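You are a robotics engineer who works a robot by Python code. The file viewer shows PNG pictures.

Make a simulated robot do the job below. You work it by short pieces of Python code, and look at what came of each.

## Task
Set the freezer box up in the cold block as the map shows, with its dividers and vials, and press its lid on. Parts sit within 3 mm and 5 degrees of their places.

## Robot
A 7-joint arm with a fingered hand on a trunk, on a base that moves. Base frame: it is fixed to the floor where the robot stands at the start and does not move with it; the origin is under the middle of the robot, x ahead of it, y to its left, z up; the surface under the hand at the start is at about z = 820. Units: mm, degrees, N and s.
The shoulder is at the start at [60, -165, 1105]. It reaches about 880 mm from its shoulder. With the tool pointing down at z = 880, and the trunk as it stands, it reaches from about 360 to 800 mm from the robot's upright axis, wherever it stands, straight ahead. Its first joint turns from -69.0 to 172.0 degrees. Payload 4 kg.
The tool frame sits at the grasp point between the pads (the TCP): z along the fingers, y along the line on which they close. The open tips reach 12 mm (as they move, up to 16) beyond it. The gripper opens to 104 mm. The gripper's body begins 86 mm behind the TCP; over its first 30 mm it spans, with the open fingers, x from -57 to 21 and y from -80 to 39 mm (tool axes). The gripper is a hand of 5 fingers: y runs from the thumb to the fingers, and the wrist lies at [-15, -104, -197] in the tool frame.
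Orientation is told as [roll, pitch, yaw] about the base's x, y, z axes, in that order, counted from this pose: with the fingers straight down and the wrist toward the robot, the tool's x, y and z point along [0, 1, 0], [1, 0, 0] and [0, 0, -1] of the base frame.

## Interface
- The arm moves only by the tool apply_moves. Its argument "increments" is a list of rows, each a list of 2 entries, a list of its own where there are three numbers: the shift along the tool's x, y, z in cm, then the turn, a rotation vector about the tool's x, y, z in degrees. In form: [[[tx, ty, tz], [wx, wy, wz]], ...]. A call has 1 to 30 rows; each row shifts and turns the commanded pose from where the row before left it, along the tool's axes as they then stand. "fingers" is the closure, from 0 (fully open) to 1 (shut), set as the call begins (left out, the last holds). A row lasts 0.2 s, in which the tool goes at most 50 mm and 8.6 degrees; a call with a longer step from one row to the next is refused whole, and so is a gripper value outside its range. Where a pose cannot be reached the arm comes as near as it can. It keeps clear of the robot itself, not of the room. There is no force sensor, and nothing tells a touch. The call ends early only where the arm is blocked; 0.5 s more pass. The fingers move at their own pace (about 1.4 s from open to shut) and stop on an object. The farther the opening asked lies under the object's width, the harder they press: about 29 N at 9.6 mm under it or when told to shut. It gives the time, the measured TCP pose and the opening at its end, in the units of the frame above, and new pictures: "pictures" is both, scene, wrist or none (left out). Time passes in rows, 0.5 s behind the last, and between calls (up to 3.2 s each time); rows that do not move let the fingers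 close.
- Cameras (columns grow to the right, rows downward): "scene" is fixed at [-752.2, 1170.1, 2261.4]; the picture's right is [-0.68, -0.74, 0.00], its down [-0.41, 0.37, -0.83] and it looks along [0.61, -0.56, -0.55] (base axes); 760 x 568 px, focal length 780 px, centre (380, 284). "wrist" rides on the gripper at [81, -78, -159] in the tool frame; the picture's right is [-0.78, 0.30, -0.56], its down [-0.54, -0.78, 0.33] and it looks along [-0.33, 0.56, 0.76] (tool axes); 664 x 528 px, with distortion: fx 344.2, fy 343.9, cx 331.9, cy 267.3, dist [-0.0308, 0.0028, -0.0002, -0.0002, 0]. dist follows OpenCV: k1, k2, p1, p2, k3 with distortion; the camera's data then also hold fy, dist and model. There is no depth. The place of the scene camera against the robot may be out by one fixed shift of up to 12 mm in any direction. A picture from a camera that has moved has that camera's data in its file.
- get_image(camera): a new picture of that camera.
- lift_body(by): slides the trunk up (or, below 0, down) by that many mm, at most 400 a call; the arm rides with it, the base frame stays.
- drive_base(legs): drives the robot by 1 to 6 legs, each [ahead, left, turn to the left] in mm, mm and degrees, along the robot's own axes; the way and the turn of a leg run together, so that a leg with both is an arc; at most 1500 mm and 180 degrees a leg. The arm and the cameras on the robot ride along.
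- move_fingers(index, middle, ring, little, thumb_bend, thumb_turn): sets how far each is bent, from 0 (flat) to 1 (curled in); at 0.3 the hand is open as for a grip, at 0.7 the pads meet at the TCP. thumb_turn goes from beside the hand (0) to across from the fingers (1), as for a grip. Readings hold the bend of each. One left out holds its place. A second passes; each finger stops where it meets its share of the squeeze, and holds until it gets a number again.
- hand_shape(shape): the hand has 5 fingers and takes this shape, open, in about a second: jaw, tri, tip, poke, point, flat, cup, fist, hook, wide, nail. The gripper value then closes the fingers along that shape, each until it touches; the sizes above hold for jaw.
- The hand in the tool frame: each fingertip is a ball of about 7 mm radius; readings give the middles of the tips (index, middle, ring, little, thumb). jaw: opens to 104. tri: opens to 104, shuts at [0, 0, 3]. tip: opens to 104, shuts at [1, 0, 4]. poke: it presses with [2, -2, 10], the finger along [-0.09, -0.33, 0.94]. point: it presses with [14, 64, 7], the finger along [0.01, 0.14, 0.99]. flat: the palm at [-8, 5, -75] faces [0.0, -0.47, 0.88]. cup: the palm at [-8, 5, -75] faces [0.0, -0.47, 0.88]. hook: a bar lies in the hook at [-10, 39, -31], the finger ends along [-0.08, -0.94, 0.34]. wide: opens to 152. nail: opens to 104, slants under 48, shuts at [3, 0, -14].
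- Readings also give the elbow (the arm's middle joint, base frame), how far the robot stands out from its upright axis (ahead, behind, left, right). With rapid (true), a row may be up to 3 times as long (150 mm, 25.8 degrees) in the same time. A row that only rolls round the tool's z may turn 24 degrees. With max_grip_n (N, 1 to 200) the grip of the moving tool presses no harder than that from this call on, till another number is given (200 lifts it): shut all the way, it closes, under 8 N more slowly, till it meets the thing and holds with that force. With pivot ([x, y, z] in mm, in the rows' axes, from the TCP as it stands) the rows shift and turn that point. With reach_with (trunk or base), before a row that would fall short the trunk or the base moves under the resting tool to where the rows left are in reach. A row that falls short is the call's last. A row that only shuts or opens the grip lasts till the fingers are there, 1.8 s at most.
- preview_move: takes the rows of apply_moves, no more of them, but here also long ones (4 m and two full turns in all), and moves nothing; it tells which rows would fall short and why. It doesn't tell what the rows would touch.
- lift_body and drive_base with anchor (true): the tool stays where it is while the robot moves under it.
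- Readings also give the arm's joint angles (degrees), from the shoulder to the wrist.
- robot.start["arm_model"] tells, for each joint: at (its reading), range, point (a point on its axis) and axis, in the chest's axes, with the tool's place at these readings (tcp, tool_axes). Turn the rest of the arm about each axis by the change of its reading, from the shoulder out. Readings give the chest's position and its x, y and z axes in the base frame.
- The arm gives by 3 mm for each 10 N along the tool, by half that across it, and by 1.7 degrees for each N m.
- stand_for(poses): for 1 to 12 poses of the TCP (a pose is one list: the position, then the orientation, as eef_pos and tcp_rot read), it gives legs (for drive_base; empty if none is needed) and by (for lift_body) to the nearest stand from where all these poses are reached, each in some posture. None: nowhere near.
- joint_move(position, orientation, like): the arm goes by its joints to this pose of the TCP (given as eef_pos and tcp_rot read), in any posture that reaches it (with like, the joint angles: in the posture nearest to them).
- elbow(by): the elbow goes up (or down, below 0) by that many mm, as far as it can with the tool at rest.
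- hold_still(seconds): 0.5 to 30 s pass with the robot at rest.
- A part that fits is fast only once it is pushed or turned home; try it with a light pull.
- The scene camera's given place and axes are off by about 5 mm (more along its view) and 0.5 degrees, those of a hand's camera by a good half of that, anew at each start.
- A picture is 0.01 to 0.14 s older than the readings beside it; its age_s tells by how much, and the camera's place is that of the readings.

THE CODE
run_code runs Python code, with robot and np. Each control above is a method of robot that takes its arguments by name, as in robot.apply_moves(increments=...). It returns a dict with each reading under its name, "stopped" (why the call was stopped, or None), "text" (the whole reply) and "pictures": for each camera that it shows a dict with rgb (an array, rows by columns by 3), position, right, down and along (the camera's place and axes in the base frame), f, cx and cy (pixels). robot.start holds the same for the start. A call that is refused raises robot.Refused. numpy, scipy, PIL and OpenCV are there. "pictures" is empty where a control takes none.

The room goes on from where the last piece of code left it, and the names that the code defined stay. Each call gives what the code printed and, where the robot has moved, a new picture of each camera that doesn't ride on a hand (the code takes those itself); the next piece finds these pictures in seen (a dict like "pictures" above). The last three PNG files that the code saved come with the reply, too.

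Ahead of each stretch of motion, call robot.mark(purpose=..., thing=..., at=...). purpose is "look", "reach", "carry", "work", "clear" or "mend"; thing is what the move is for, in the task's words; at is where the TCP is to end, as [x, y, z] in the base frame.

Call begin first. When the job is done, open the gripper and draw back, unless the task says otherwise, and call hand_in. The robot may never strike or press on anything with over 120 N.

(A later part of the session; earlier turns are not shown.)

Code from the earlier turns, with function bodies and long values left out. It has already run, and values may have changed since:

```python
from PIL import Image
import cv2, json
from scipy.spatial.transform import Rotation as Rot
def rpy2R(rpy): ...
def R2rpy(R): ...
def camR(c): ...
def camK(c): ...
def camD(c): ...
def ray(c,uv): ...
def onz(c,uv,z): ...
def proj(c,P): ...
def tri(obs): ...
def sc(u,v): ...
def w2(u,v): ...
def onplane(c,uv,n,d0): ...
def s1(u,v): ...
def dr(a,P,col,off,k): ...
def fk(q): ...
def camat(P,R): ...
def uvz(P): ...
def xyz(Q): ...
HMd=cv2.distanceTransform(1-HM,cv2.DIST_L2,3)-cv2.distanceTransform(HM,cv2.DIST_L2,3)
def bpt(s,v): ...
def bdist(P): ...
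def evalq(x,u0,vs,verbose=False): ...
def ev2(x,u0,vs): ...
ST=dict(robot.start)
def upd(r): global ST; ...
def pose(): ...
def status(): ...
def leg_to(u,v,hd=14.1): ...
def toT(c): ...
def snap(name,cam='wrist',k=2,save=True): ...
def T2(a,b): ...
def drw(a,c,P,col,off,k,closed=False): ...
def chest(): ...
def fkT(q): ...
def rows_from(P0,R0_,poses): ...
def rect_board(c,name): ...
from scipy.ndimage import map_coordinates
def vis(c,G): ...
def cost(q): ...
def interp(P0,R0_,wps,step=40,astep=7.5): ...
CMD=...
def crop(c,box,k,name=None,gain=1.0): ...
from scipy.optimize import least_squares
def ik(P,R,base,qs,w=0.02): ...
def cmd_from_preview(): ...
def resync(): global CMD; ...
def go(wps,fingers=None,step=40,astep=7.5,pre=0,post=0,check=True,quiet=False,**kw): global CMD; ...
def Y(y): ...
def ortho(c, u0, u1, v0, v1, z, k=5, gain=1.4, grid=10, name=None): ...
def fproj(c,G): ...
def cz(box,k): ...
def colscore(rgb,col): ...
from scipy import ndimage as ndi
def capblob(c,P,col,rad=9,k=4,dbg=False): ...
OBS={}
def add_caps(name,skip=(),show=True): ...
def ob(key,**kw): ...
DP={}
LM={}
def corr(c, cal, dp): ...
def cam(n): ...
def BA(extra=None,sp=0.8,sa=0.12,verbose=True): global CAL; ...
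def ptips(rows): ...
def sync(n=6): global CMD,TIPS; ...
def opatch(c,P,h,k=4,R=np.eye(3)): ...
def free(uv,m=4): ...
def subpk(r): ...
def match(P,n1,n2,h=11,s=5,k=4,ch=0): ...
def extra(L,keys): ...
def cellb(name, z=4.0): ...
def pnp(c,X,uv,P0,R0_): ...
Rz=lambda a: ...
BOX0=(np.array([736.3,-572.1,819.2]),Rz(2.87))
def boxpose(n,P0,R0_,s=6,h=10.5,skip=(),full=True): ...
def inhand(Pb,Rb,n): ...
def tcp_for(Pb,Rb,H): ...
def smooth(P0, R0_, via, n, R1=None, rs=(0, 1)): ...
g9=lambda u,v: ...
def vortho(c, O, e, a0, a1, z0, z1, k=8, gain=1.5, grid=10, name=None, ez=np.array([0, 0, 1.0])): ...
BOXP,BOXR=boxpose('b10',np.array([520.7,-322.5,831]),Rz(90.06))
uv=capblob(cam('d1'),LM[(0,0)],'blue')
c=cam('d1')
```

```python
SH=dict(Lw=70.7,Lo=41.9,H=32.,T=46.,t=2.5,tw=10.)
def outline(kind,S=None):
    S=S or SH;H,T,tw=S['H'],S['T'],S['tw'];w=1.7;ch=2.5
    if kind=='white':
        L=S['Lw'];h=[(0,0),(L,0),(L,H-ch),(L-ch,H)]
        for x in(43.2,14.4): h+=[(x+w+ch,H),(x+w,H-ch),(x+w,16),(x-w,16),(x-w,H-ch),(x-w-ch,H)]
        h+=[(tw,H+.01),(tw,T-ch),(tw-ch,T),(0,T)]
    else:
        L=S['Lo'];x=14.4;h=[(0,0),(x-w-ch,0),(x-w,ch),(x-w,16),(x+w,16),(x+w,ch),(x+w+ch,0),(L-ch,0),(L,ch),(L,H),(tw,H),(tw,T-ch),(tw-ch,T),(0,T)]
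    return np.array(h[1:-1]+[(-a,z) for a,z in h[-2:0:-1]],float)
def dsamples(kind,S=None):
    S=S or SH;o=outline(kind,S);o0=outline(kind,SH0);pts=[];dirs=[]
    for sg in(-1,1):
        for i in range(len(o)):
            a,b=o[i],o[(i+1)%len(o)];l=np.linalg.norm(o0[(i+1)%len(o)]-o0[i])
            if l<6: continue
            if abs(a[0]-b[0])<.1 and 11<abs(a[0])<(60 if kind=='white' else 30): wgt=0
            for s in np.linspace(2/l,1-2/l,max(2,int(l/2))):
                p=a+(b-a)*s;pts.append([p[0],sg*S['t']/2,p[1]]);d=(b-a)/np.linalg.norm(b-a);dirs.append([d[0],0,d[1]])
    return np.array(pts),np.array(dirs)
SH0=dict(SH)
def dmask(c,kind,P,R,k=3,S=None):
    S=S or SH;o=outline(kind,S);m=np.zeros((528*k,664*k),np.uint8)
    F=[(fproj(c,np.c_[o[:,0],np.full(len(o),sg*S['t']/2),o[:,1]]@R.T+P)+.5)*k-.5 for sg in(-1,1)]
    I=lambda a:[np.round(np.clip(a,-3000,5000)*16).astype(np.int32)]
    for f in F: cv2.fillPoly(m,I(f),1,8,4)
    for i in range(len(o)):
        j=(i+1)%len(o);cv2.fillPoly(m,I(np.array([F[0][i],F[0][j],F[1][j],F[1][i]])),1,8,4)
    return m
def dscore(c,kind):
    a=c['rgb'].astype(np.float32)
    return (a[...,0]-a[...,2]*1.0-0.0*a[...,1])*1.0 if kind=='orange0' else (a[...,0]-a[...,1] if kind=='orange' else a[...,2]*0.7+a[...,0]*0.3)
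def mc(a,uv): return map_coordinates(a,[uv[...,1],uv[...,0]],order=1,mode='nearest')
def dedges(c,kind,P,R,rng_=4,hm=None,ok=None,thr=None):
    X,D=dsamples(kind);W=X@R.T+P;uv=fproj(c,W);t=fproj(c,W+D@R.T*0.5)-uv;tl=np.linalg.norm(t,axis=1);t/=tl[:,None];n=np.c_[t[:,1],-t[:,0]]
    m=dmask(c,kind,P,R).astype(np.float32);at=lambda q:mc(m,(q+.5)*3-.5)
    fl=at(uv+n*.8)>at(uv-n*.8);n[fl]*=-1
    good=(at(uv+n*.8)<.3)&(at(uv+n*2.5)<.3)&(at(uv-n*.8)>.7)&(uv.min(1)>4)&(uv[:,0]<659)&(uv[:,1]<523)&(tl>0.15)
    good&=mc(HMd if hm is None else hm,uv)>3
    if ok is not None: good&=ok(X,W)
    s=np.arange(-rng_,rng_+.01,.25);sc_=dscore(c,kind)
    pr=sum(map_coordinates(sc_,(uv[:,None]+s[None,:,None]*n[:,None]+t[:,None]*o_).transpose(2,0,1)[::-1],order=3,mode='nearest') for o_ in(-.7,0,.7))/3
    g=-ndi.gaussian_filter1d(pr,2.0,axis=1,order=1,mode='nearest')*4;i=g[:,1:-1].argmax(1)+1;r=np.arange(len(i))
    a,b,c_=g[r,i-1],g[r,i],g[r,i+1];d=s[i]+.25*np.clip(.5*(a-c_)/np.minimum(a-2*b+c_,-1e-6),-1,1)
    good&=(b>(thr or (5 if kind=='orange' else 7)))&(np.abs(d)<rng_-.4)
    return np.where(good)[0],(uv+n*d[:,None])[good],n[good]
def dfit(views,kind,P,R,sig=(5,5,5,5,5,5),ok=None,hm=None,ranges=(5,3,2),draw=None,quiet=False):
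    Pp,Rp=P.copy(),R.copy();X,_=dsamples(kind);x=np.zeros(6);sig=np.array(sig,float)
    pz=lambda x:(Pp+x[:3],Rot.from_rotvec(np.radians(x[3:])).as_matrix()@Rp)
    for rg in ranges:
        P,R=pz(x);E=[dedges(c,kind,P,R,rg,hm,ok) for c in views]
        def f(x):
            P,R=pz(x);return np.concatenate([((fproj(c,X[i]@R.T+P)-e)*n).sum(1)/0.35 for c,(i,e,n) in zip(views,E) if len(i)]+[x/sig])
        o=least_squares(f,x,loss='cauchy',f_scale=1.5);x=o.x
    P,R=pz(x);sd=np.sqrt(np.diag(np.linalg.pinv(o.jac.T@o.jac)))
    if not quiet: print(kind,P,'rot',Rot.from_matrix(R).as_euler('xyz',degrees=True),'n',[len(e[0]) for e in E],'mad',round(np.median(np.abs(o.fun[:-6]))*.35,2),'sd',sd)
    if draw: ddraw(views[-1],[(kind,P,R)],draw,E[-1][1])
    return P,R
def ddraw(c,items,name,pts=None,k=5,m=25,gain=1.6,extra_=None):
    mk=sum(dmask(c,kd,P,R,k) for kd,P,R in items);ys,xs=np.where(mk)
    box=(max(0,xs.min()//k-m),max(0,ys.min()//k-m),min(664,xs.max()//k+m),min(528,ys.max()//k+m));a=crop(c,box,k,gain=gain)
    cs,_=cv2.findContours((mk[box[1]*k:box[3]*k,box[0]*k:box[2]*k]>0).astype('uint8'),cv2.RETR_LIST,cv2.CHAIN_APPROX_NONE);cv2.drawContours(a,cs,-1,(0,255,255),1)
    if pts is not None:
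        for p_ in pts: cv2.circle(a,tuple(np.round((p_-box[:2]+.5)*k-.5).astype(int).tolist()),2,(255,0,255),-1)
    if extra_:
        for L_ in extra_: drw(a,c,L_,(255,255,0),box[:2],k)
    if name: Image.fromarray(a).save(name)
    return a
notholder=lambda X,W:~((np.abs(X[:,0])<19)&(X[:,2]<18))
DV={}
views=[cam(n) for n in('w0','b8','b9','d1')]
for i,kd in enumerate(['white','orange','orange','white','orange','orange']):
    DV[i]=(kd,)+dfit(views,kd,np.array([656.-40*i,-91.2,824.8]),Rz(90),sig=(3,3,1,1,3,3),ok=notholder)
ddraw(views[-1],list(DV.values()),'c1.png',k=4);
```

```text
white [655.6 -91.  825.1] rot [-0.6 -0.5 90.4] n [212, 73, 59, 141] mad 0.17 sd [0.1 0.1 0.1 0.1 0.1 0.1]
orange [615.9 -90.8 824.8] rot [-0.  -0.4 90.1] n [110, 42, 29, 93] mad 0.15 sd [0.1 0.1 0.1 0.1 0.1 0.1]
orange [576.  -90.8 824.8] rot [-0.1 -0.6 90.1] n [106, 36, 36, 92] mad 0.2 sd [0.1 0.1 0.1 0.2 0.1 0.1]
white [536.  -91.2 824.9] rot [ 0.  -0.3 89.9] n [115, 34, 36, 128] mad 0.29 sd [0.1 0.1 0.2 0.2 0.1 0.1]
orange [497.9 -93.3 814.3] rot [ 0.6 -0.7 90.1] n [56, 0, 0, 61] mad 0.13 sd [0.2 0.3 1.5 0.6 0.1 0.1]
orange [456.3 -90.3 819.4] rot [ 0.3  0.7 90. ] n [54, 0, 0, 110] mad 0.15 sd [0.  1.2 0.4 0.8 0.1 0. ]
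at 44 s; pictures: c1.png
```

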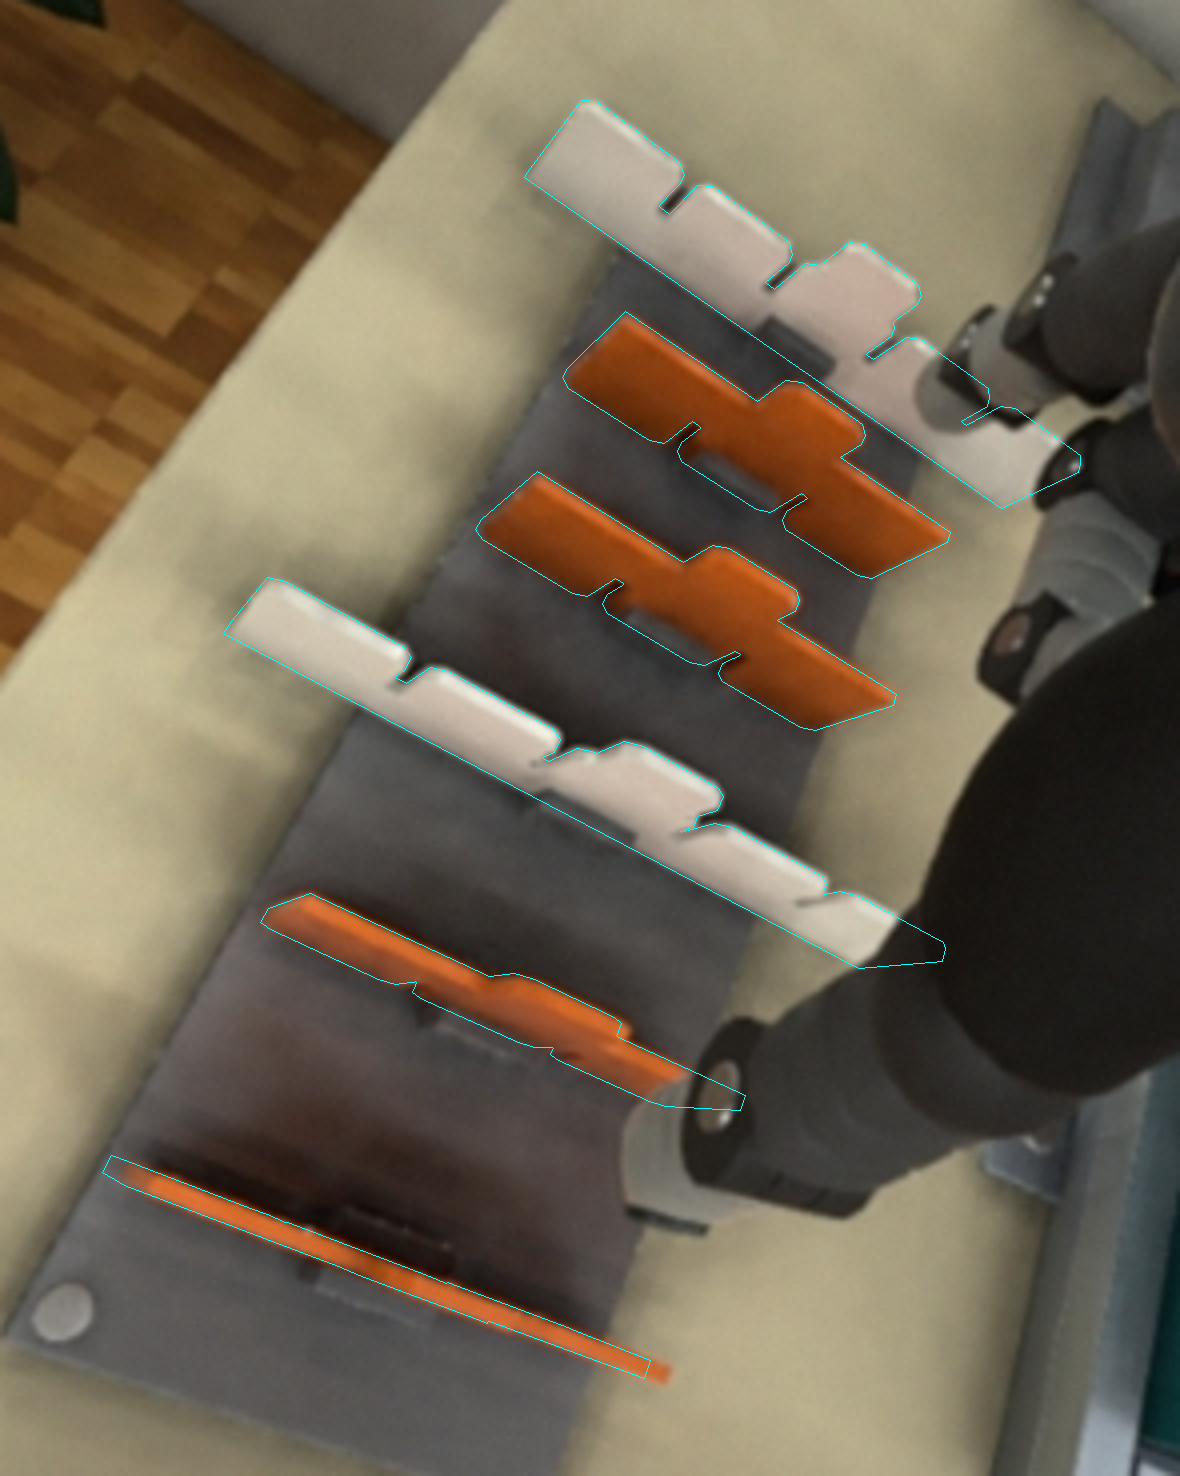

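```python
def dfit(views,kind,P,R,sig=(5,5,5,5,5,5),ok=None,hm=None,ranges=(5,3,2),draw=None,quiet=False,thr=None):
    Pp,Rp=P.copy(),R.copy();X,_=dsamples(kind);x=np.zeros(6);sig=np.array(sig,float)
    pz=lambda x:(Pp+x[:3],Rot.from_rotvec(np.radians(x[3:])).as_matrix()@Rp)
    rob=lambda r:np.sign(r)*1.5*np.sqrt(np.log1p((r/1.5)**2))
    for rg in ranges:
        P,R=pz(x);E=[dedges(c,kind,P,R,rg,hm,ok,thr) for c in views]
        sp=0.35 if rg<=2 else 0.3*rg
        def f(x):
            P,R=pz(x);return np.concatenate([0.6*rob(((fproj(c,X[i]@R.T+P)-e)*n).sum(1)/sp) for c,(i,e,n) in zip(views,E) if len(i)]+[x/sig])
        o=least_squares(f,x,diff_step=None,x_scale=1.0);x=o.x
    P,R=pz(x);sd=np.sqrt(np.diag(np.linalg.pinv(o.jac.T@o.jac)))
    if not quiet: print(kind,P,'rot',Rot.from_matrix(R).as_euler('xyz',degrees=True),'n',[len(e[0]) for e in E],'mad',round(np.median(np.abs(o.fun[:-6]))*.35/.6,2),'sd',sd)
    if draw: ddraw(views[-1],[(kind,P,R)],draw,E[-1][1])
    return P,R
for i in (4,5): DV[i]=('orange',np.array([656.-40*i,-91.,824.8]),Rz(90))
def err(): return pose()[0]-CMD[0]
T=np.array([536,-92.1,867.8])
go([(T+[0,0,19]-err()*[1,1,0.7],Y(0),6)],fingers=0.8)
print(ST['fingertips'])
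snap('d2');dfit([cam('d2')],'white',*DV[3][1:],sig=(3,3,1,.3,.3,1),ok=notholder);
```

```text
t 48.3 TCP [534.5 -88.7 889.9] rpy [ 0.3  0.1 -0. ] err [-0.5  1.1  1. ] [ 0.3  0.1 -0. ] grip 18.2 q [83, -7, -96, 101, -133, 98, -73]
[[0.5, 17.1, 3.8], [-8.9, -4.4, -47.5], [-24.8, -6.7, -55.5], [-35.8, -7.5, -62.3], [0.2, -18.6, 3.1]]
white [536.4 -91.2 825. ] rot [ 0.  -0.3 90.1] n [93] mad 0.13 sd [0.2 0.1 0.6 0.3 0.2 0.2]
at 48 s; pictures: scene, d2.png
```

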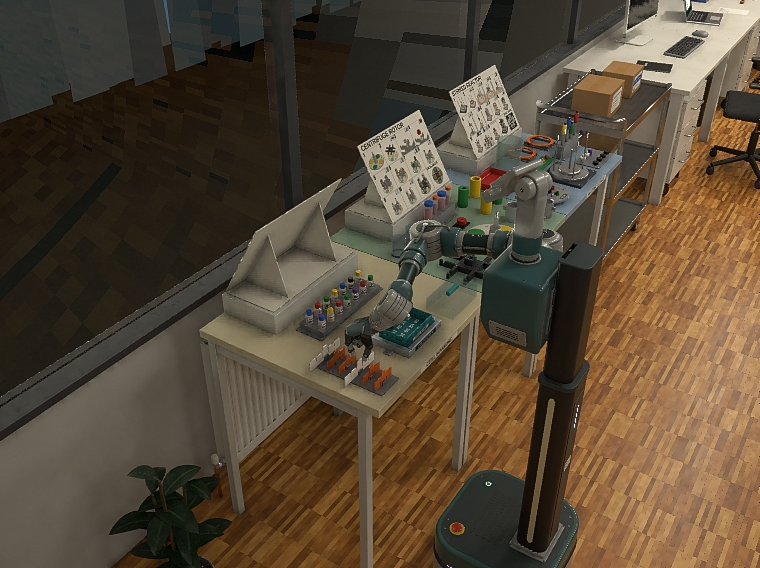

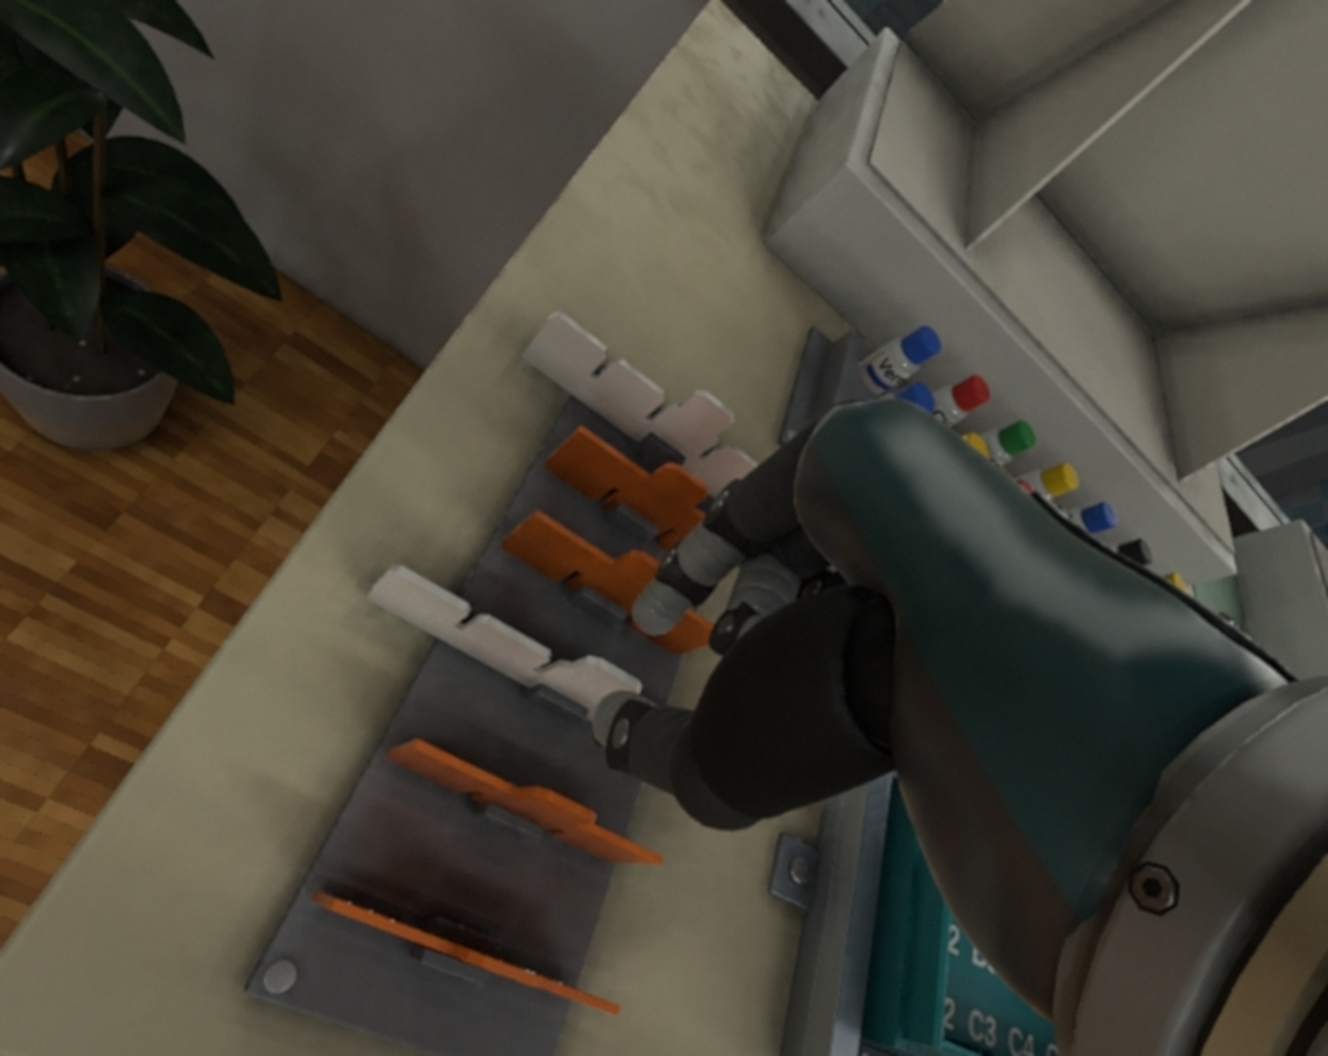

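```python
def bortho(n,Pb,Rb,z,x0,x1,y0,y1,k=8,gain=2.2,grid=10):
    return vortho(cam(n),Pb+Rb@[0,0,z],-Rb[:,0],x0,x1,y0,y1,k,gain,grid,ez=-Rb[:,1])
BP={}
BP['b2']=boxpose('b2',*BOX0);BP['b5']=boxpose('b5',np.array([686.3,-569.3,819.2]),Rz(-1.4));BP['b9']=boxpose('b9',BOXP,BOXR);BP['b10']=boxpose('b10',BOXP,BOXR);BP['b4']=boxpose('b4',np.array([686.3,-569.3,819.2]),Rz(-1.4),full=False)
Image.fromarray(bortho('b10',*BP['b10'],36.5,-85,85,-55,55)).save('o1.png')
Image.fromarray(bortho('b5',*BP['b5'],36.5,-85,85,-55,55)).save('o2.png')
Pb,Rb=BP['b9'];Pb4,Rb4=BP['b4']
Image.fromarray(np.vstack([vortho(cam('b9'),Pb+Rb@[0,-42.7,0],-Rb[:,0],-80,40,-5,45,10,3.0),vortho(cam('b4'),Pb4+Rb4@[-70.7,0,0],Rb4[:,1],-60,60,-5,45,10,3.0)])).save('o3.png')
```

```text
box [ 736.3 -572.1  818.9] [0.1, -0.12, 2.9] ['A1', 'A2', 'A3', 'A4', 'A5', 'B1', 'B2', 'B3', 'B4', 'C1', 'C2', 'C3'] rms 0.04
box [ 686.3 -568.8  819.5] [-0.16, -0.01, -1.62] ['A1', 'A2', 'A3', 'B1', 'B2', 'B3', 'C1', 'C2'] rms 0.06
box [ 521.1 -323.2  832.1] [0.33, -0.08, 90.07] ['A1', 'A2', 'A3', 'B1', 'B2', 'B3', 'C1', 'C2'] rms 0.09
box [ 521.9 -323.4  832.6] [-0.2, 0.04, 90.07] ['A1', 'A2', 'A3', 'A4', 'B1', 'B2', 'B3', 'B4', 'C1', 'C2', 'C3'] rms 0.09
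box [ 686.5 -569.3  819.2] [0.0, 0.0, -1.78] ['B5', 'C4'] rms 0.06
at 48 s; pictures: o1.png, o2.png, o3.png
```

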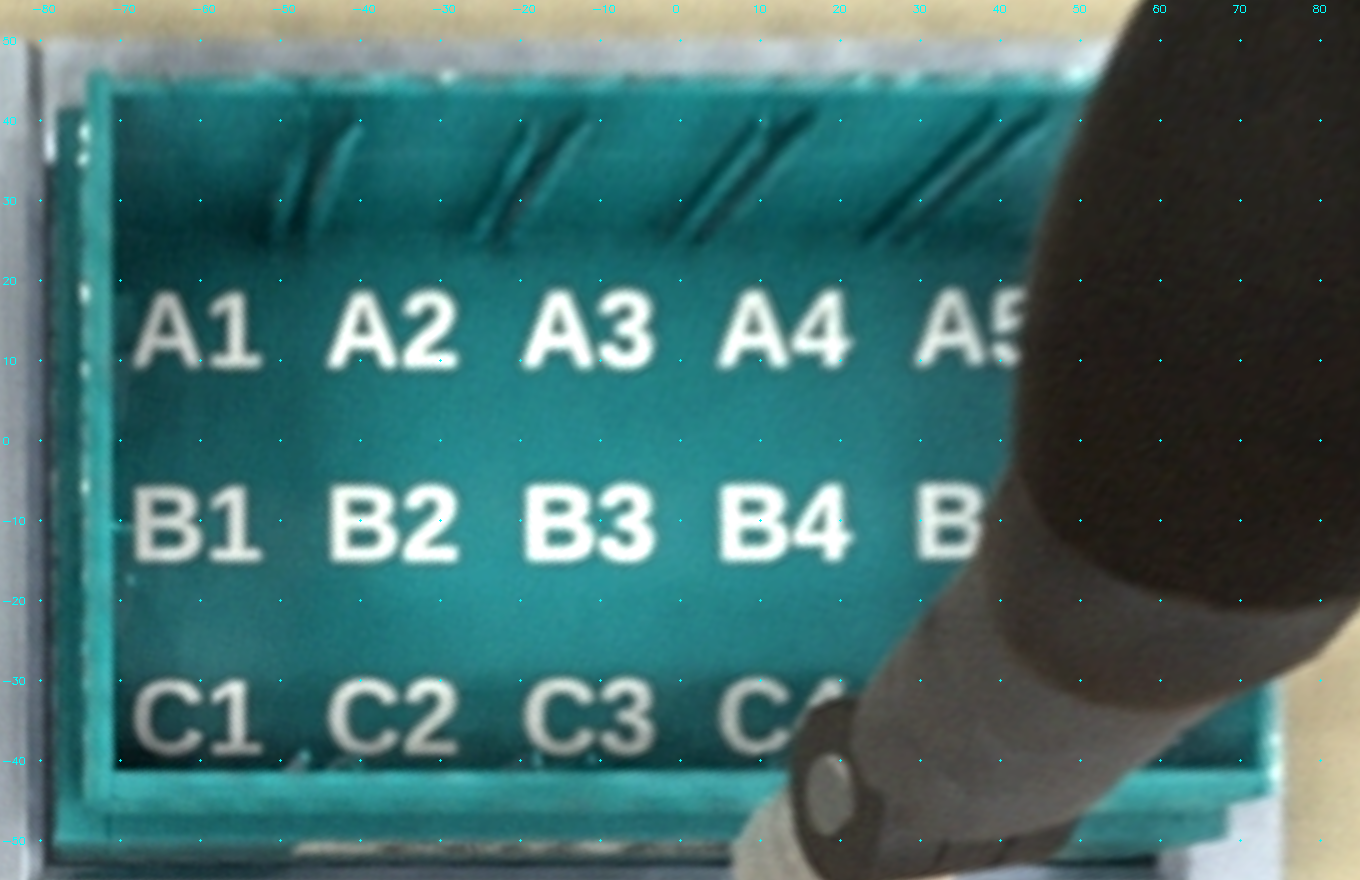

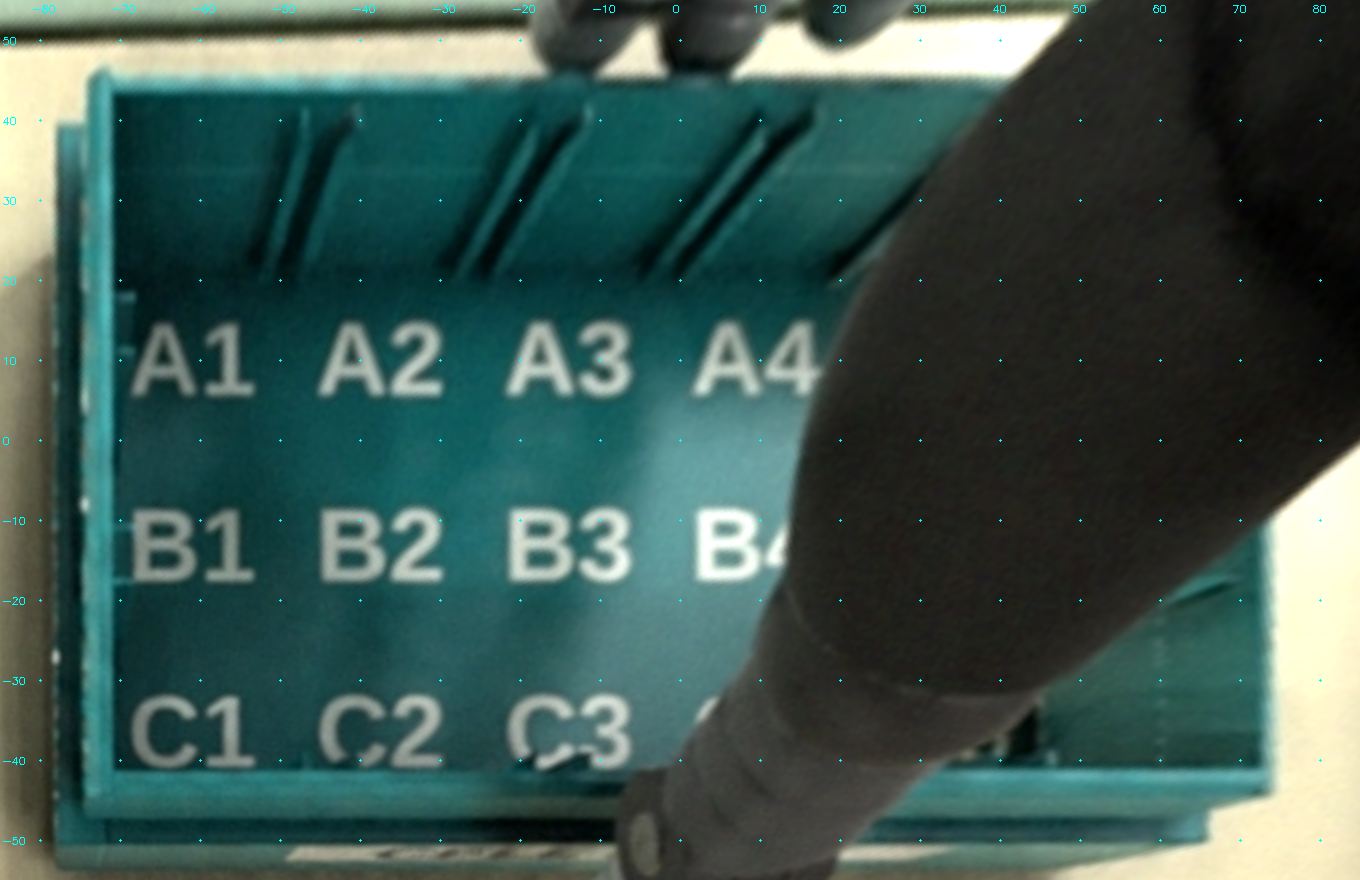

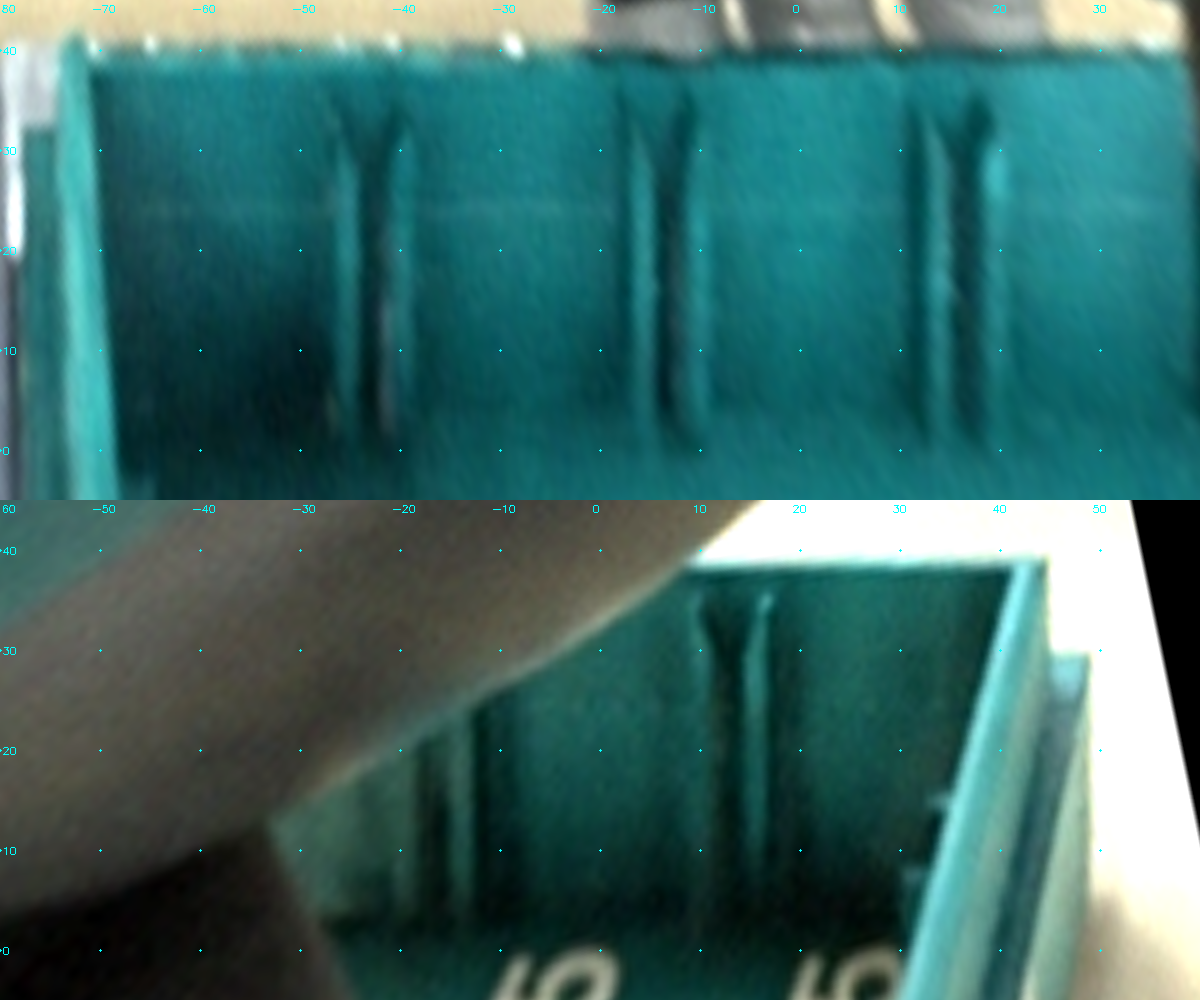

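```python
MOV=[]
_go=go
def go(wps,**kw):
    q_=np.array(ST['joint angles']);c0=CMD;r=_go(wps,**kw)
    MOV.append(dict(q0=q_,q=np.array(ST['joint angles']),c0=c0,cmd=CMD,meas=pose(),chest=chest()));return r
go([((536.7,-91.5,867),Y(0),8)])
snap('d3',save=False);P_,R_=dfit([cam('d3')],'white',*DV[3][1:],sig=(3,3,1,.3,.3,1),ok=notholder)
if np.linalg.norm(P_-DV[3][1])<2.5:
    go([CMD],fingers=1.0,max_grip_n=20);print(ST['fingertips'])
    snap('d4');P_,R_=dfit([cam('d4')],'white',*DV[3][1:],sig=(3,3,2,3,3,3),ok=notholder,draw='c1.png')
```

```text
t 49.4 TCP [536.4 -90.5 868. ] rpy [ 0.2  0.1 -0. ] err [-0.3  1.   1. ] [ 0.2  0.1 -0. ] grip 19.2 q [78, -6, -96, 100, -138, 98, -75]
white [535.  -91.2 824.5] rot [-0.1 -0.1 90.1] n [96] mad 0.11 sd [0.2 0.1 0.4 0.2 0.2 0.2]
t 51.2 TCP [536.7 -90.5 867.6] rpy [ 0.3  0.  -0. ] err [0.  1.  0.6] [ 0.3  0.  -0. ] grip 0.1 q [78, -6, -96, 100, -138, 98, -74]
[[2.2, 2.8, 3.9], [-9.0, -2.9, -54.8], [-24.9, -7.4, -62.0], [-35.5, -7.0, -67.4], [-0.7, -7.8, 2.0]]
white [535.2 -91.2 824.5] rot [-0.6  0.6 92.7] n [76] mad 0.14 sd [0.3 0.2 0.9 0.6 0.2 0.3]
at 51 s; pictures: scene, d4.png, c1.png
```

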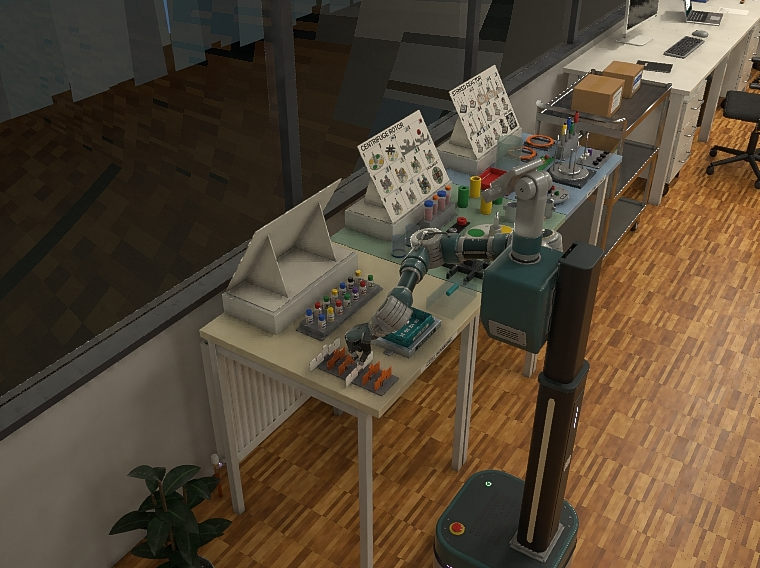

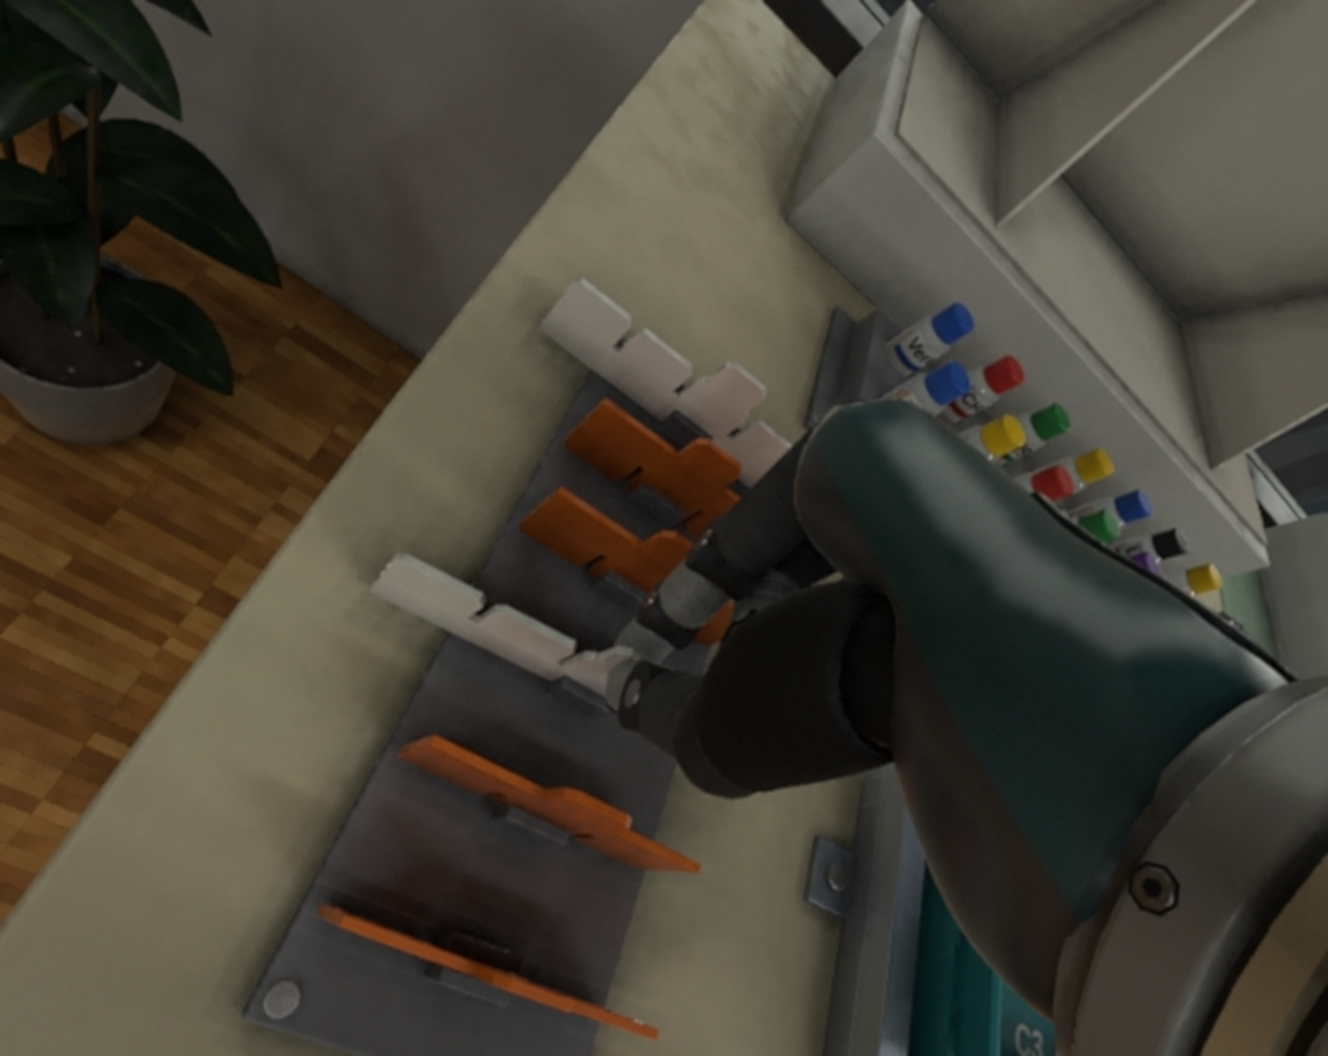

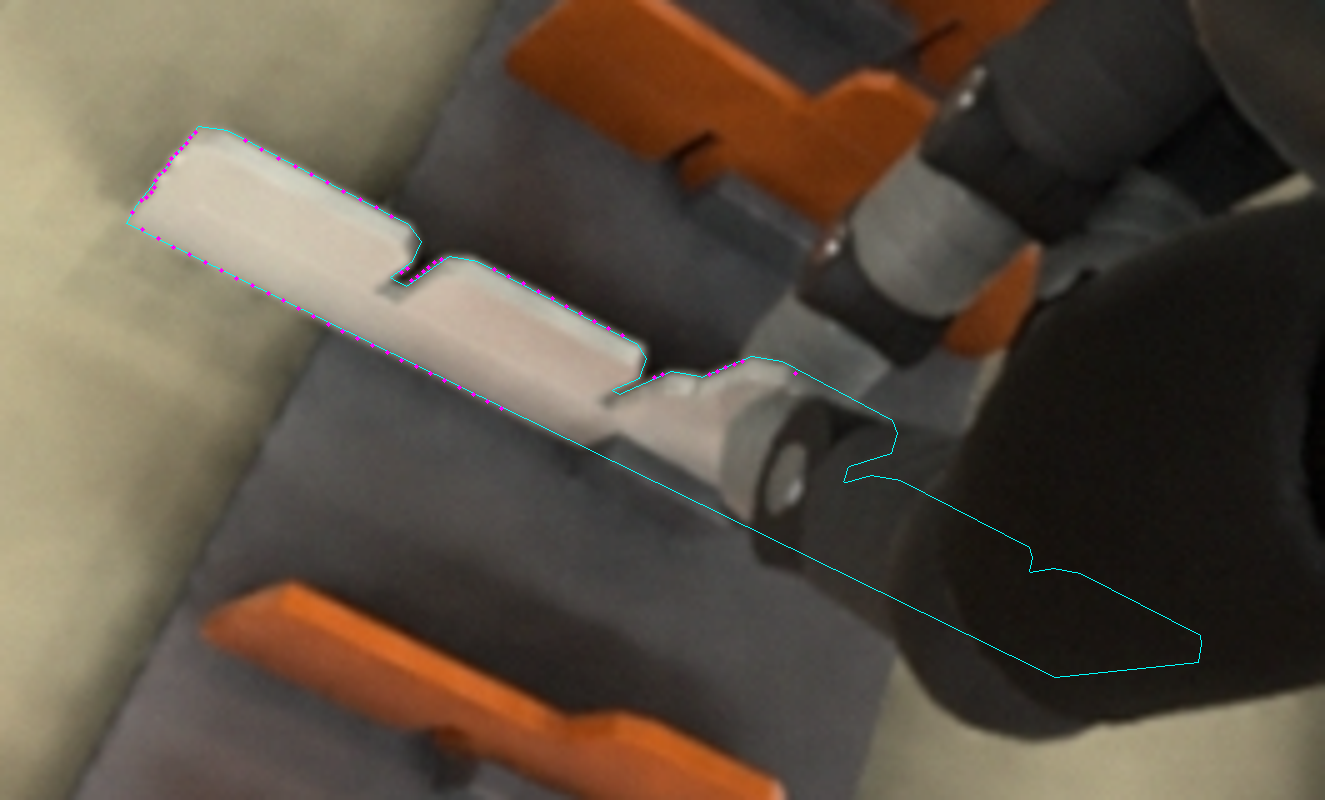

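```python
HM2=np.zeros((528,664),np.uint8)
cv2.fillPoly(HM2,[np.array([(304,325),(320,300),(345,268),(400,212),(420,198),(460,203),(520,250),(664,340),(664,528),(525,528),(515,480),(460,440),(440,385),(400,392),(370,402),(345,392),(335,378),(305,364),(300,345)])],1)
HMjaw=HMd;HMd=cv2.distanceTransform(1-HM2,cv2.DIST_L2,3)-cv2.distanceTransform(HM2,cv2.DIST_L2,3);HMtip=HMd
HD=inhand(P_,R_,'d4')
robot.mark(purpose='carry',thing='white divider',at=xyz([536,-323,880]).tolist())
go([(CMD[0]+[0,0,14],CMD[1],7),(CMD[0]+[0,-3,56],CMD[1],21)])
print(ST['fingertips'])
snap('d5');P,R=pose()
```

```text
t 52.6 TCP [538.3 -94.7 922.3] rpy [ 0.3  0.  -0. ] err [ 1.6 -0.2 -0.7] [ 0.3  0.  -0. ] grip 0.1 q [84, -6, -91, 102, -132, 101, -76]
[[2.2, 2.8, 3.9], [-8.7, -1.5, -59.9], [-25.4, -4.0, -65.8], [-37.3, -6.1, -70.2], [-1.0, -8.1, 2.4]]
at 53 s; pictures: scene, d5.png
```

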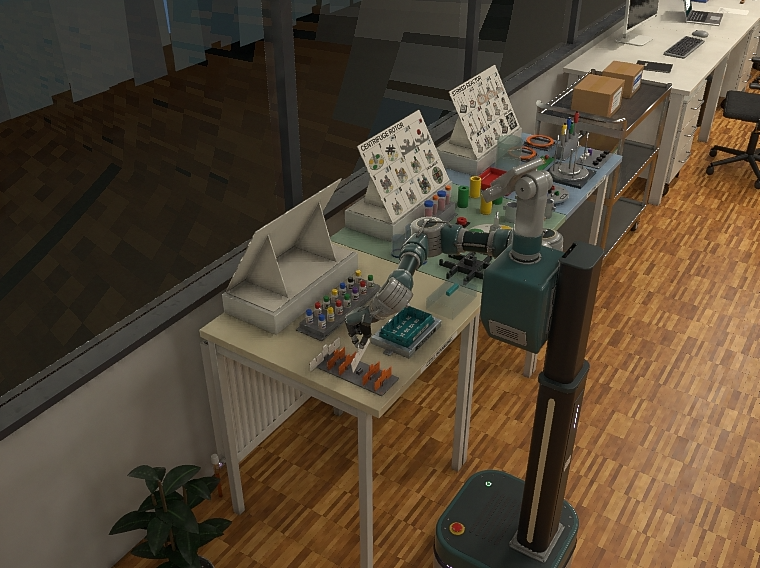

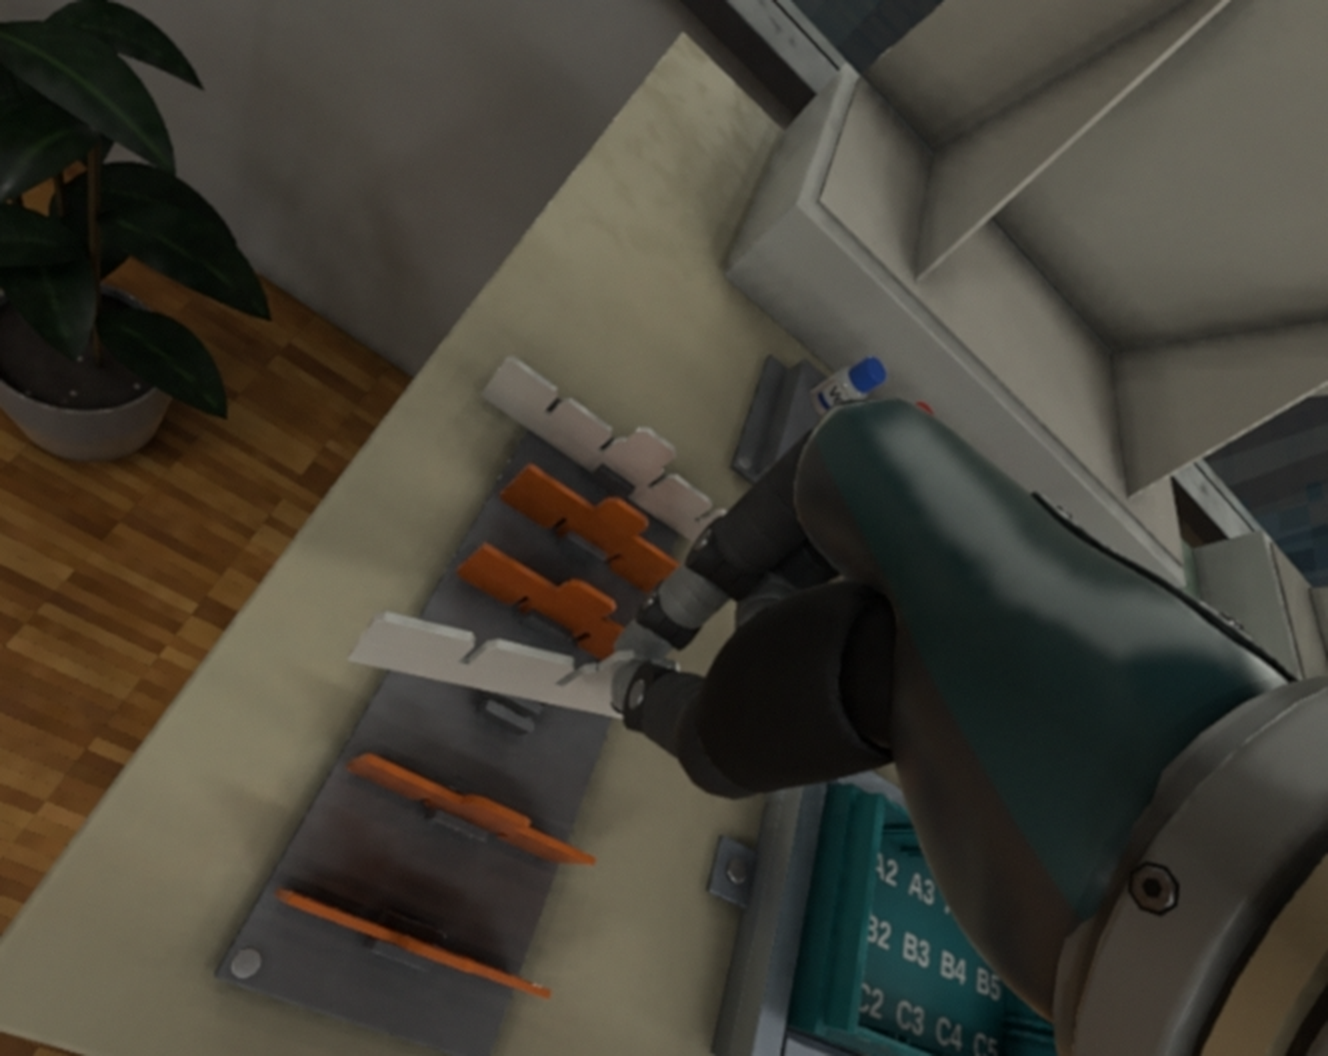

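```python
c=cam('d5');P,R=pose()
Xp=np.array([[70.7,-1.25,0],[68.2,1.25,32],[44.0,1.25,16],[15,1.25,16],[0,0,39.]])
Xp=np.array([[70.7,1.25,0],[68.2,-1.25,32],[43.2,1.25,16],[14.4,1.25,16]])
uvp=np.array([w2(348,660),w2(384,613),w2(465,663),w2(562,684)])
P0_,R0__=P+R@HD[0],R@HD[1]
def f(x):
    Rr=Rot.from_rotvec(np.radians(x[3:])).as_matrix()@R0__;Pp=P0_+x[:3]
    return np.r_[(fproj(c,Xp@Rr.T+Pp)-uvp).ravel(),(Pp+Rr@[0,0,39.5]-(P0_+R0__@[0,0,39.5]))/1.0]
o=least_squares(f,np.array([0,0,0,0,0,12.]));print(o.x,o.fun)
Pd,Rd=P0_+o.x[:3],Rot.from_rotvec(np.radians(o.x[3:])).as_matrix()@R0__
Pd,Rd=dfit([c],'white',Pd,Rd,sig=(3,3,3,4,4,4),draw='c1.png')
HD=inhand(Pd,Rd,'d5');print(HD[0],HD[0]+HD[1]@[0,0,39.5],np.round(HD[1],3).tolist())
crop(seen['scene'],(325,310,405,390),13,'c2.png',1.3);
```

```text
[-2.9 -1.1  1.  -2.9  5.5 12.7] [ 0.8 -0.2  1.1  0.4 -0.6  0.4 -1.4  0.1  0.6  1.2  0.8]
white [533.7 -97.  876.9] rot [  7.9   1.6 105.3] n [78] mad 0.09 sd [0.4 0.2 1.5 0.7 0.4 0.2]
[-2.6 -4.6 45.3] [0.1 0.4 6.2] [[0.964, -0.256, 0.067], [-0.263, -0.957, 0.125], [0.033, -0.138, -0.99]]
at 53 s; pictures: c1.png, c2.png
```

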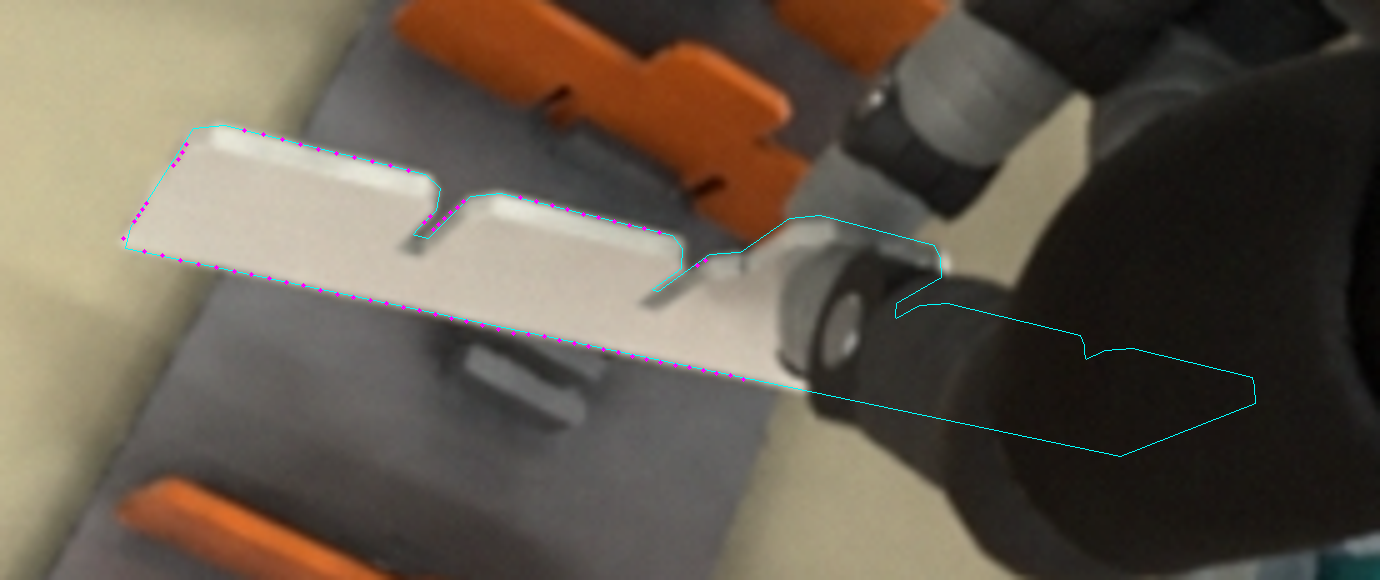

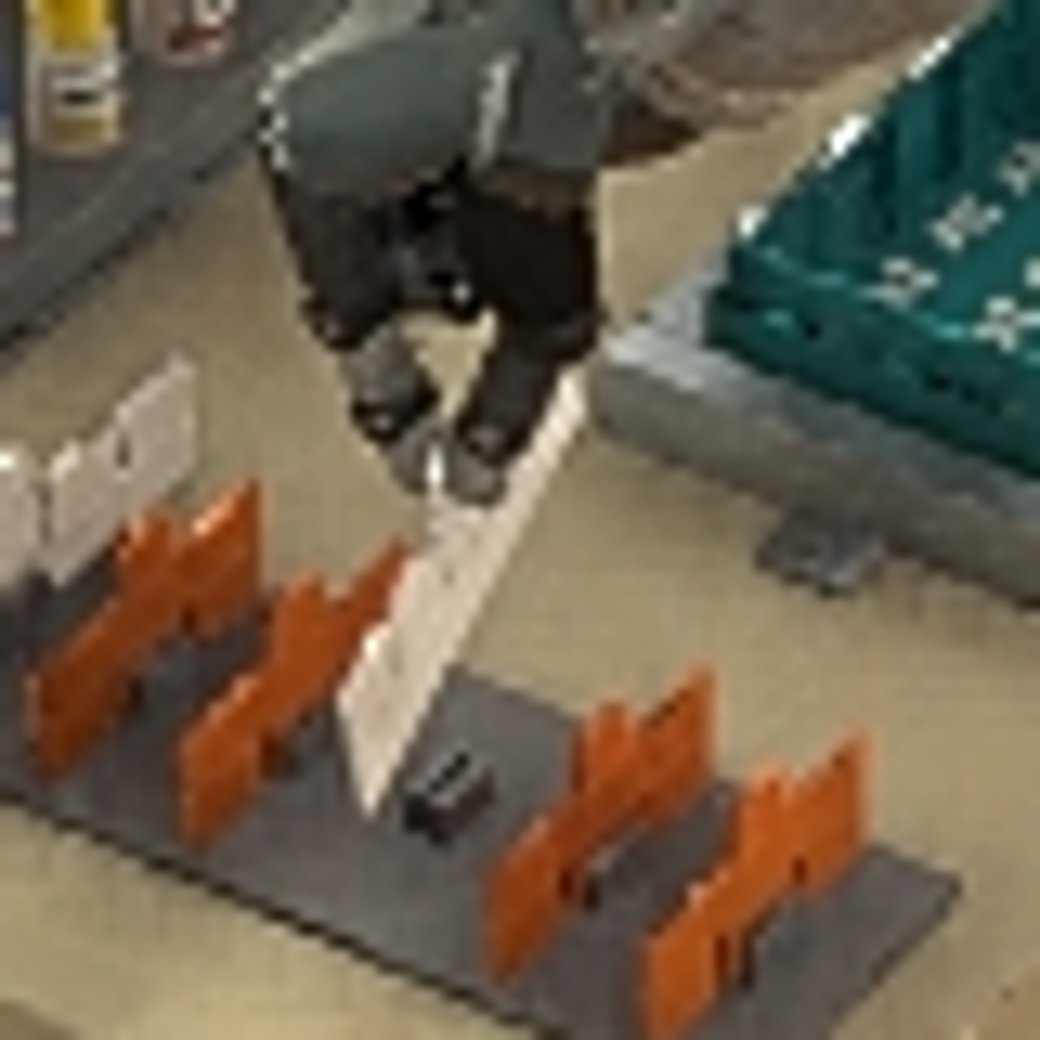

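```python
BOXP,BOXR=np.array([521.6,-323.3,832.3]),Rz(90.07);COFF=np.array([0.1,-0.5,4.0])
Ry=lambda a:Rot.from_euler('y',a,degrees=True).as_matrix()
def dtarget(slot,dx,dy,dz,tilt,B=None):
    Pb,Rb=B or (BOXP,BOXR);p,r=slot
    return Pb+Rb@(COFF+p+r@[dx,dy,dz]),Rb@r@Ry(tilt)
def drel(slot,Pd,Rd,B=None):
    Pb,Rb=B or (BOXP,BOXR);p,r=slot
    return r.T@(Rb.T@(Pd-Pb)-COFF-p),Rot.from_matrix(r.T@Rb.T@Rd).as_euler('xyz',degrees=True)
SW=[(np.array([0,-14.4,0]),np.eye(3)),(np.array([0,14.4,0]),np.eye(3))]
P1,R1=tcp_for(*dtarget(SW[0],-1,0,34+11,2.5),HD);print(P1,R2rpy(R1))
go(smooth(*CMD,[(538,-170,940),P1+[0,15,12],P1],11,R1,(0,0.8)))
c=snap('d6');P,R=pose()
Bn=boxpose('d6',BOXP,BOXR)
Pd,Rd=dfit([cam('d6')],'white',P+R@HD[0],R@HD[1],sig=(2,2,2,2,2,2),draw='c1.png');print(drel(SW[0],Pd,Rd,Bn),ST['fingertips'])
```

```text
[ 535.3 -322.4  926.9] [  1.5  -7.8 -15. ]
t 56.0 TCP [ 534.9 -321.2  927.1] rpy [  1.5  -7.5 -14.9] err [-0.4  1.2  0.2] [0.1 0.3 0.1] grip 0.1 q [102, 24, -111, 136, -130, 98, -50]
box [ 522.2 -323.2  830.5] [0.0, 0.39, 89.95] ['B1', 'B2', 'B3', 'B4', 'B5', 'C1', 'C2', 'C3', 'C4', 'C5'] rms 0.06
white [ 536.8 -322.1  882.9] rot [ 0.2  1.2 89.2] n [82] mad 0.07 sd [0.3 0.2 0.8 0.5 0.2 0.2]
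(array([ 0.6,  0.3, 48.4]), array([ 0.2,  0.8, -0.7])) [[2.2, 2.8, 3.9], [-8.7, -1.5, -59.9], [-25.4, -4.0, -65.8], [-37.3, -6.1, -70.2], [-1.0, -8.1, 2.4]]
at 56 s; pictures: scene, d6.png, c1.png
```

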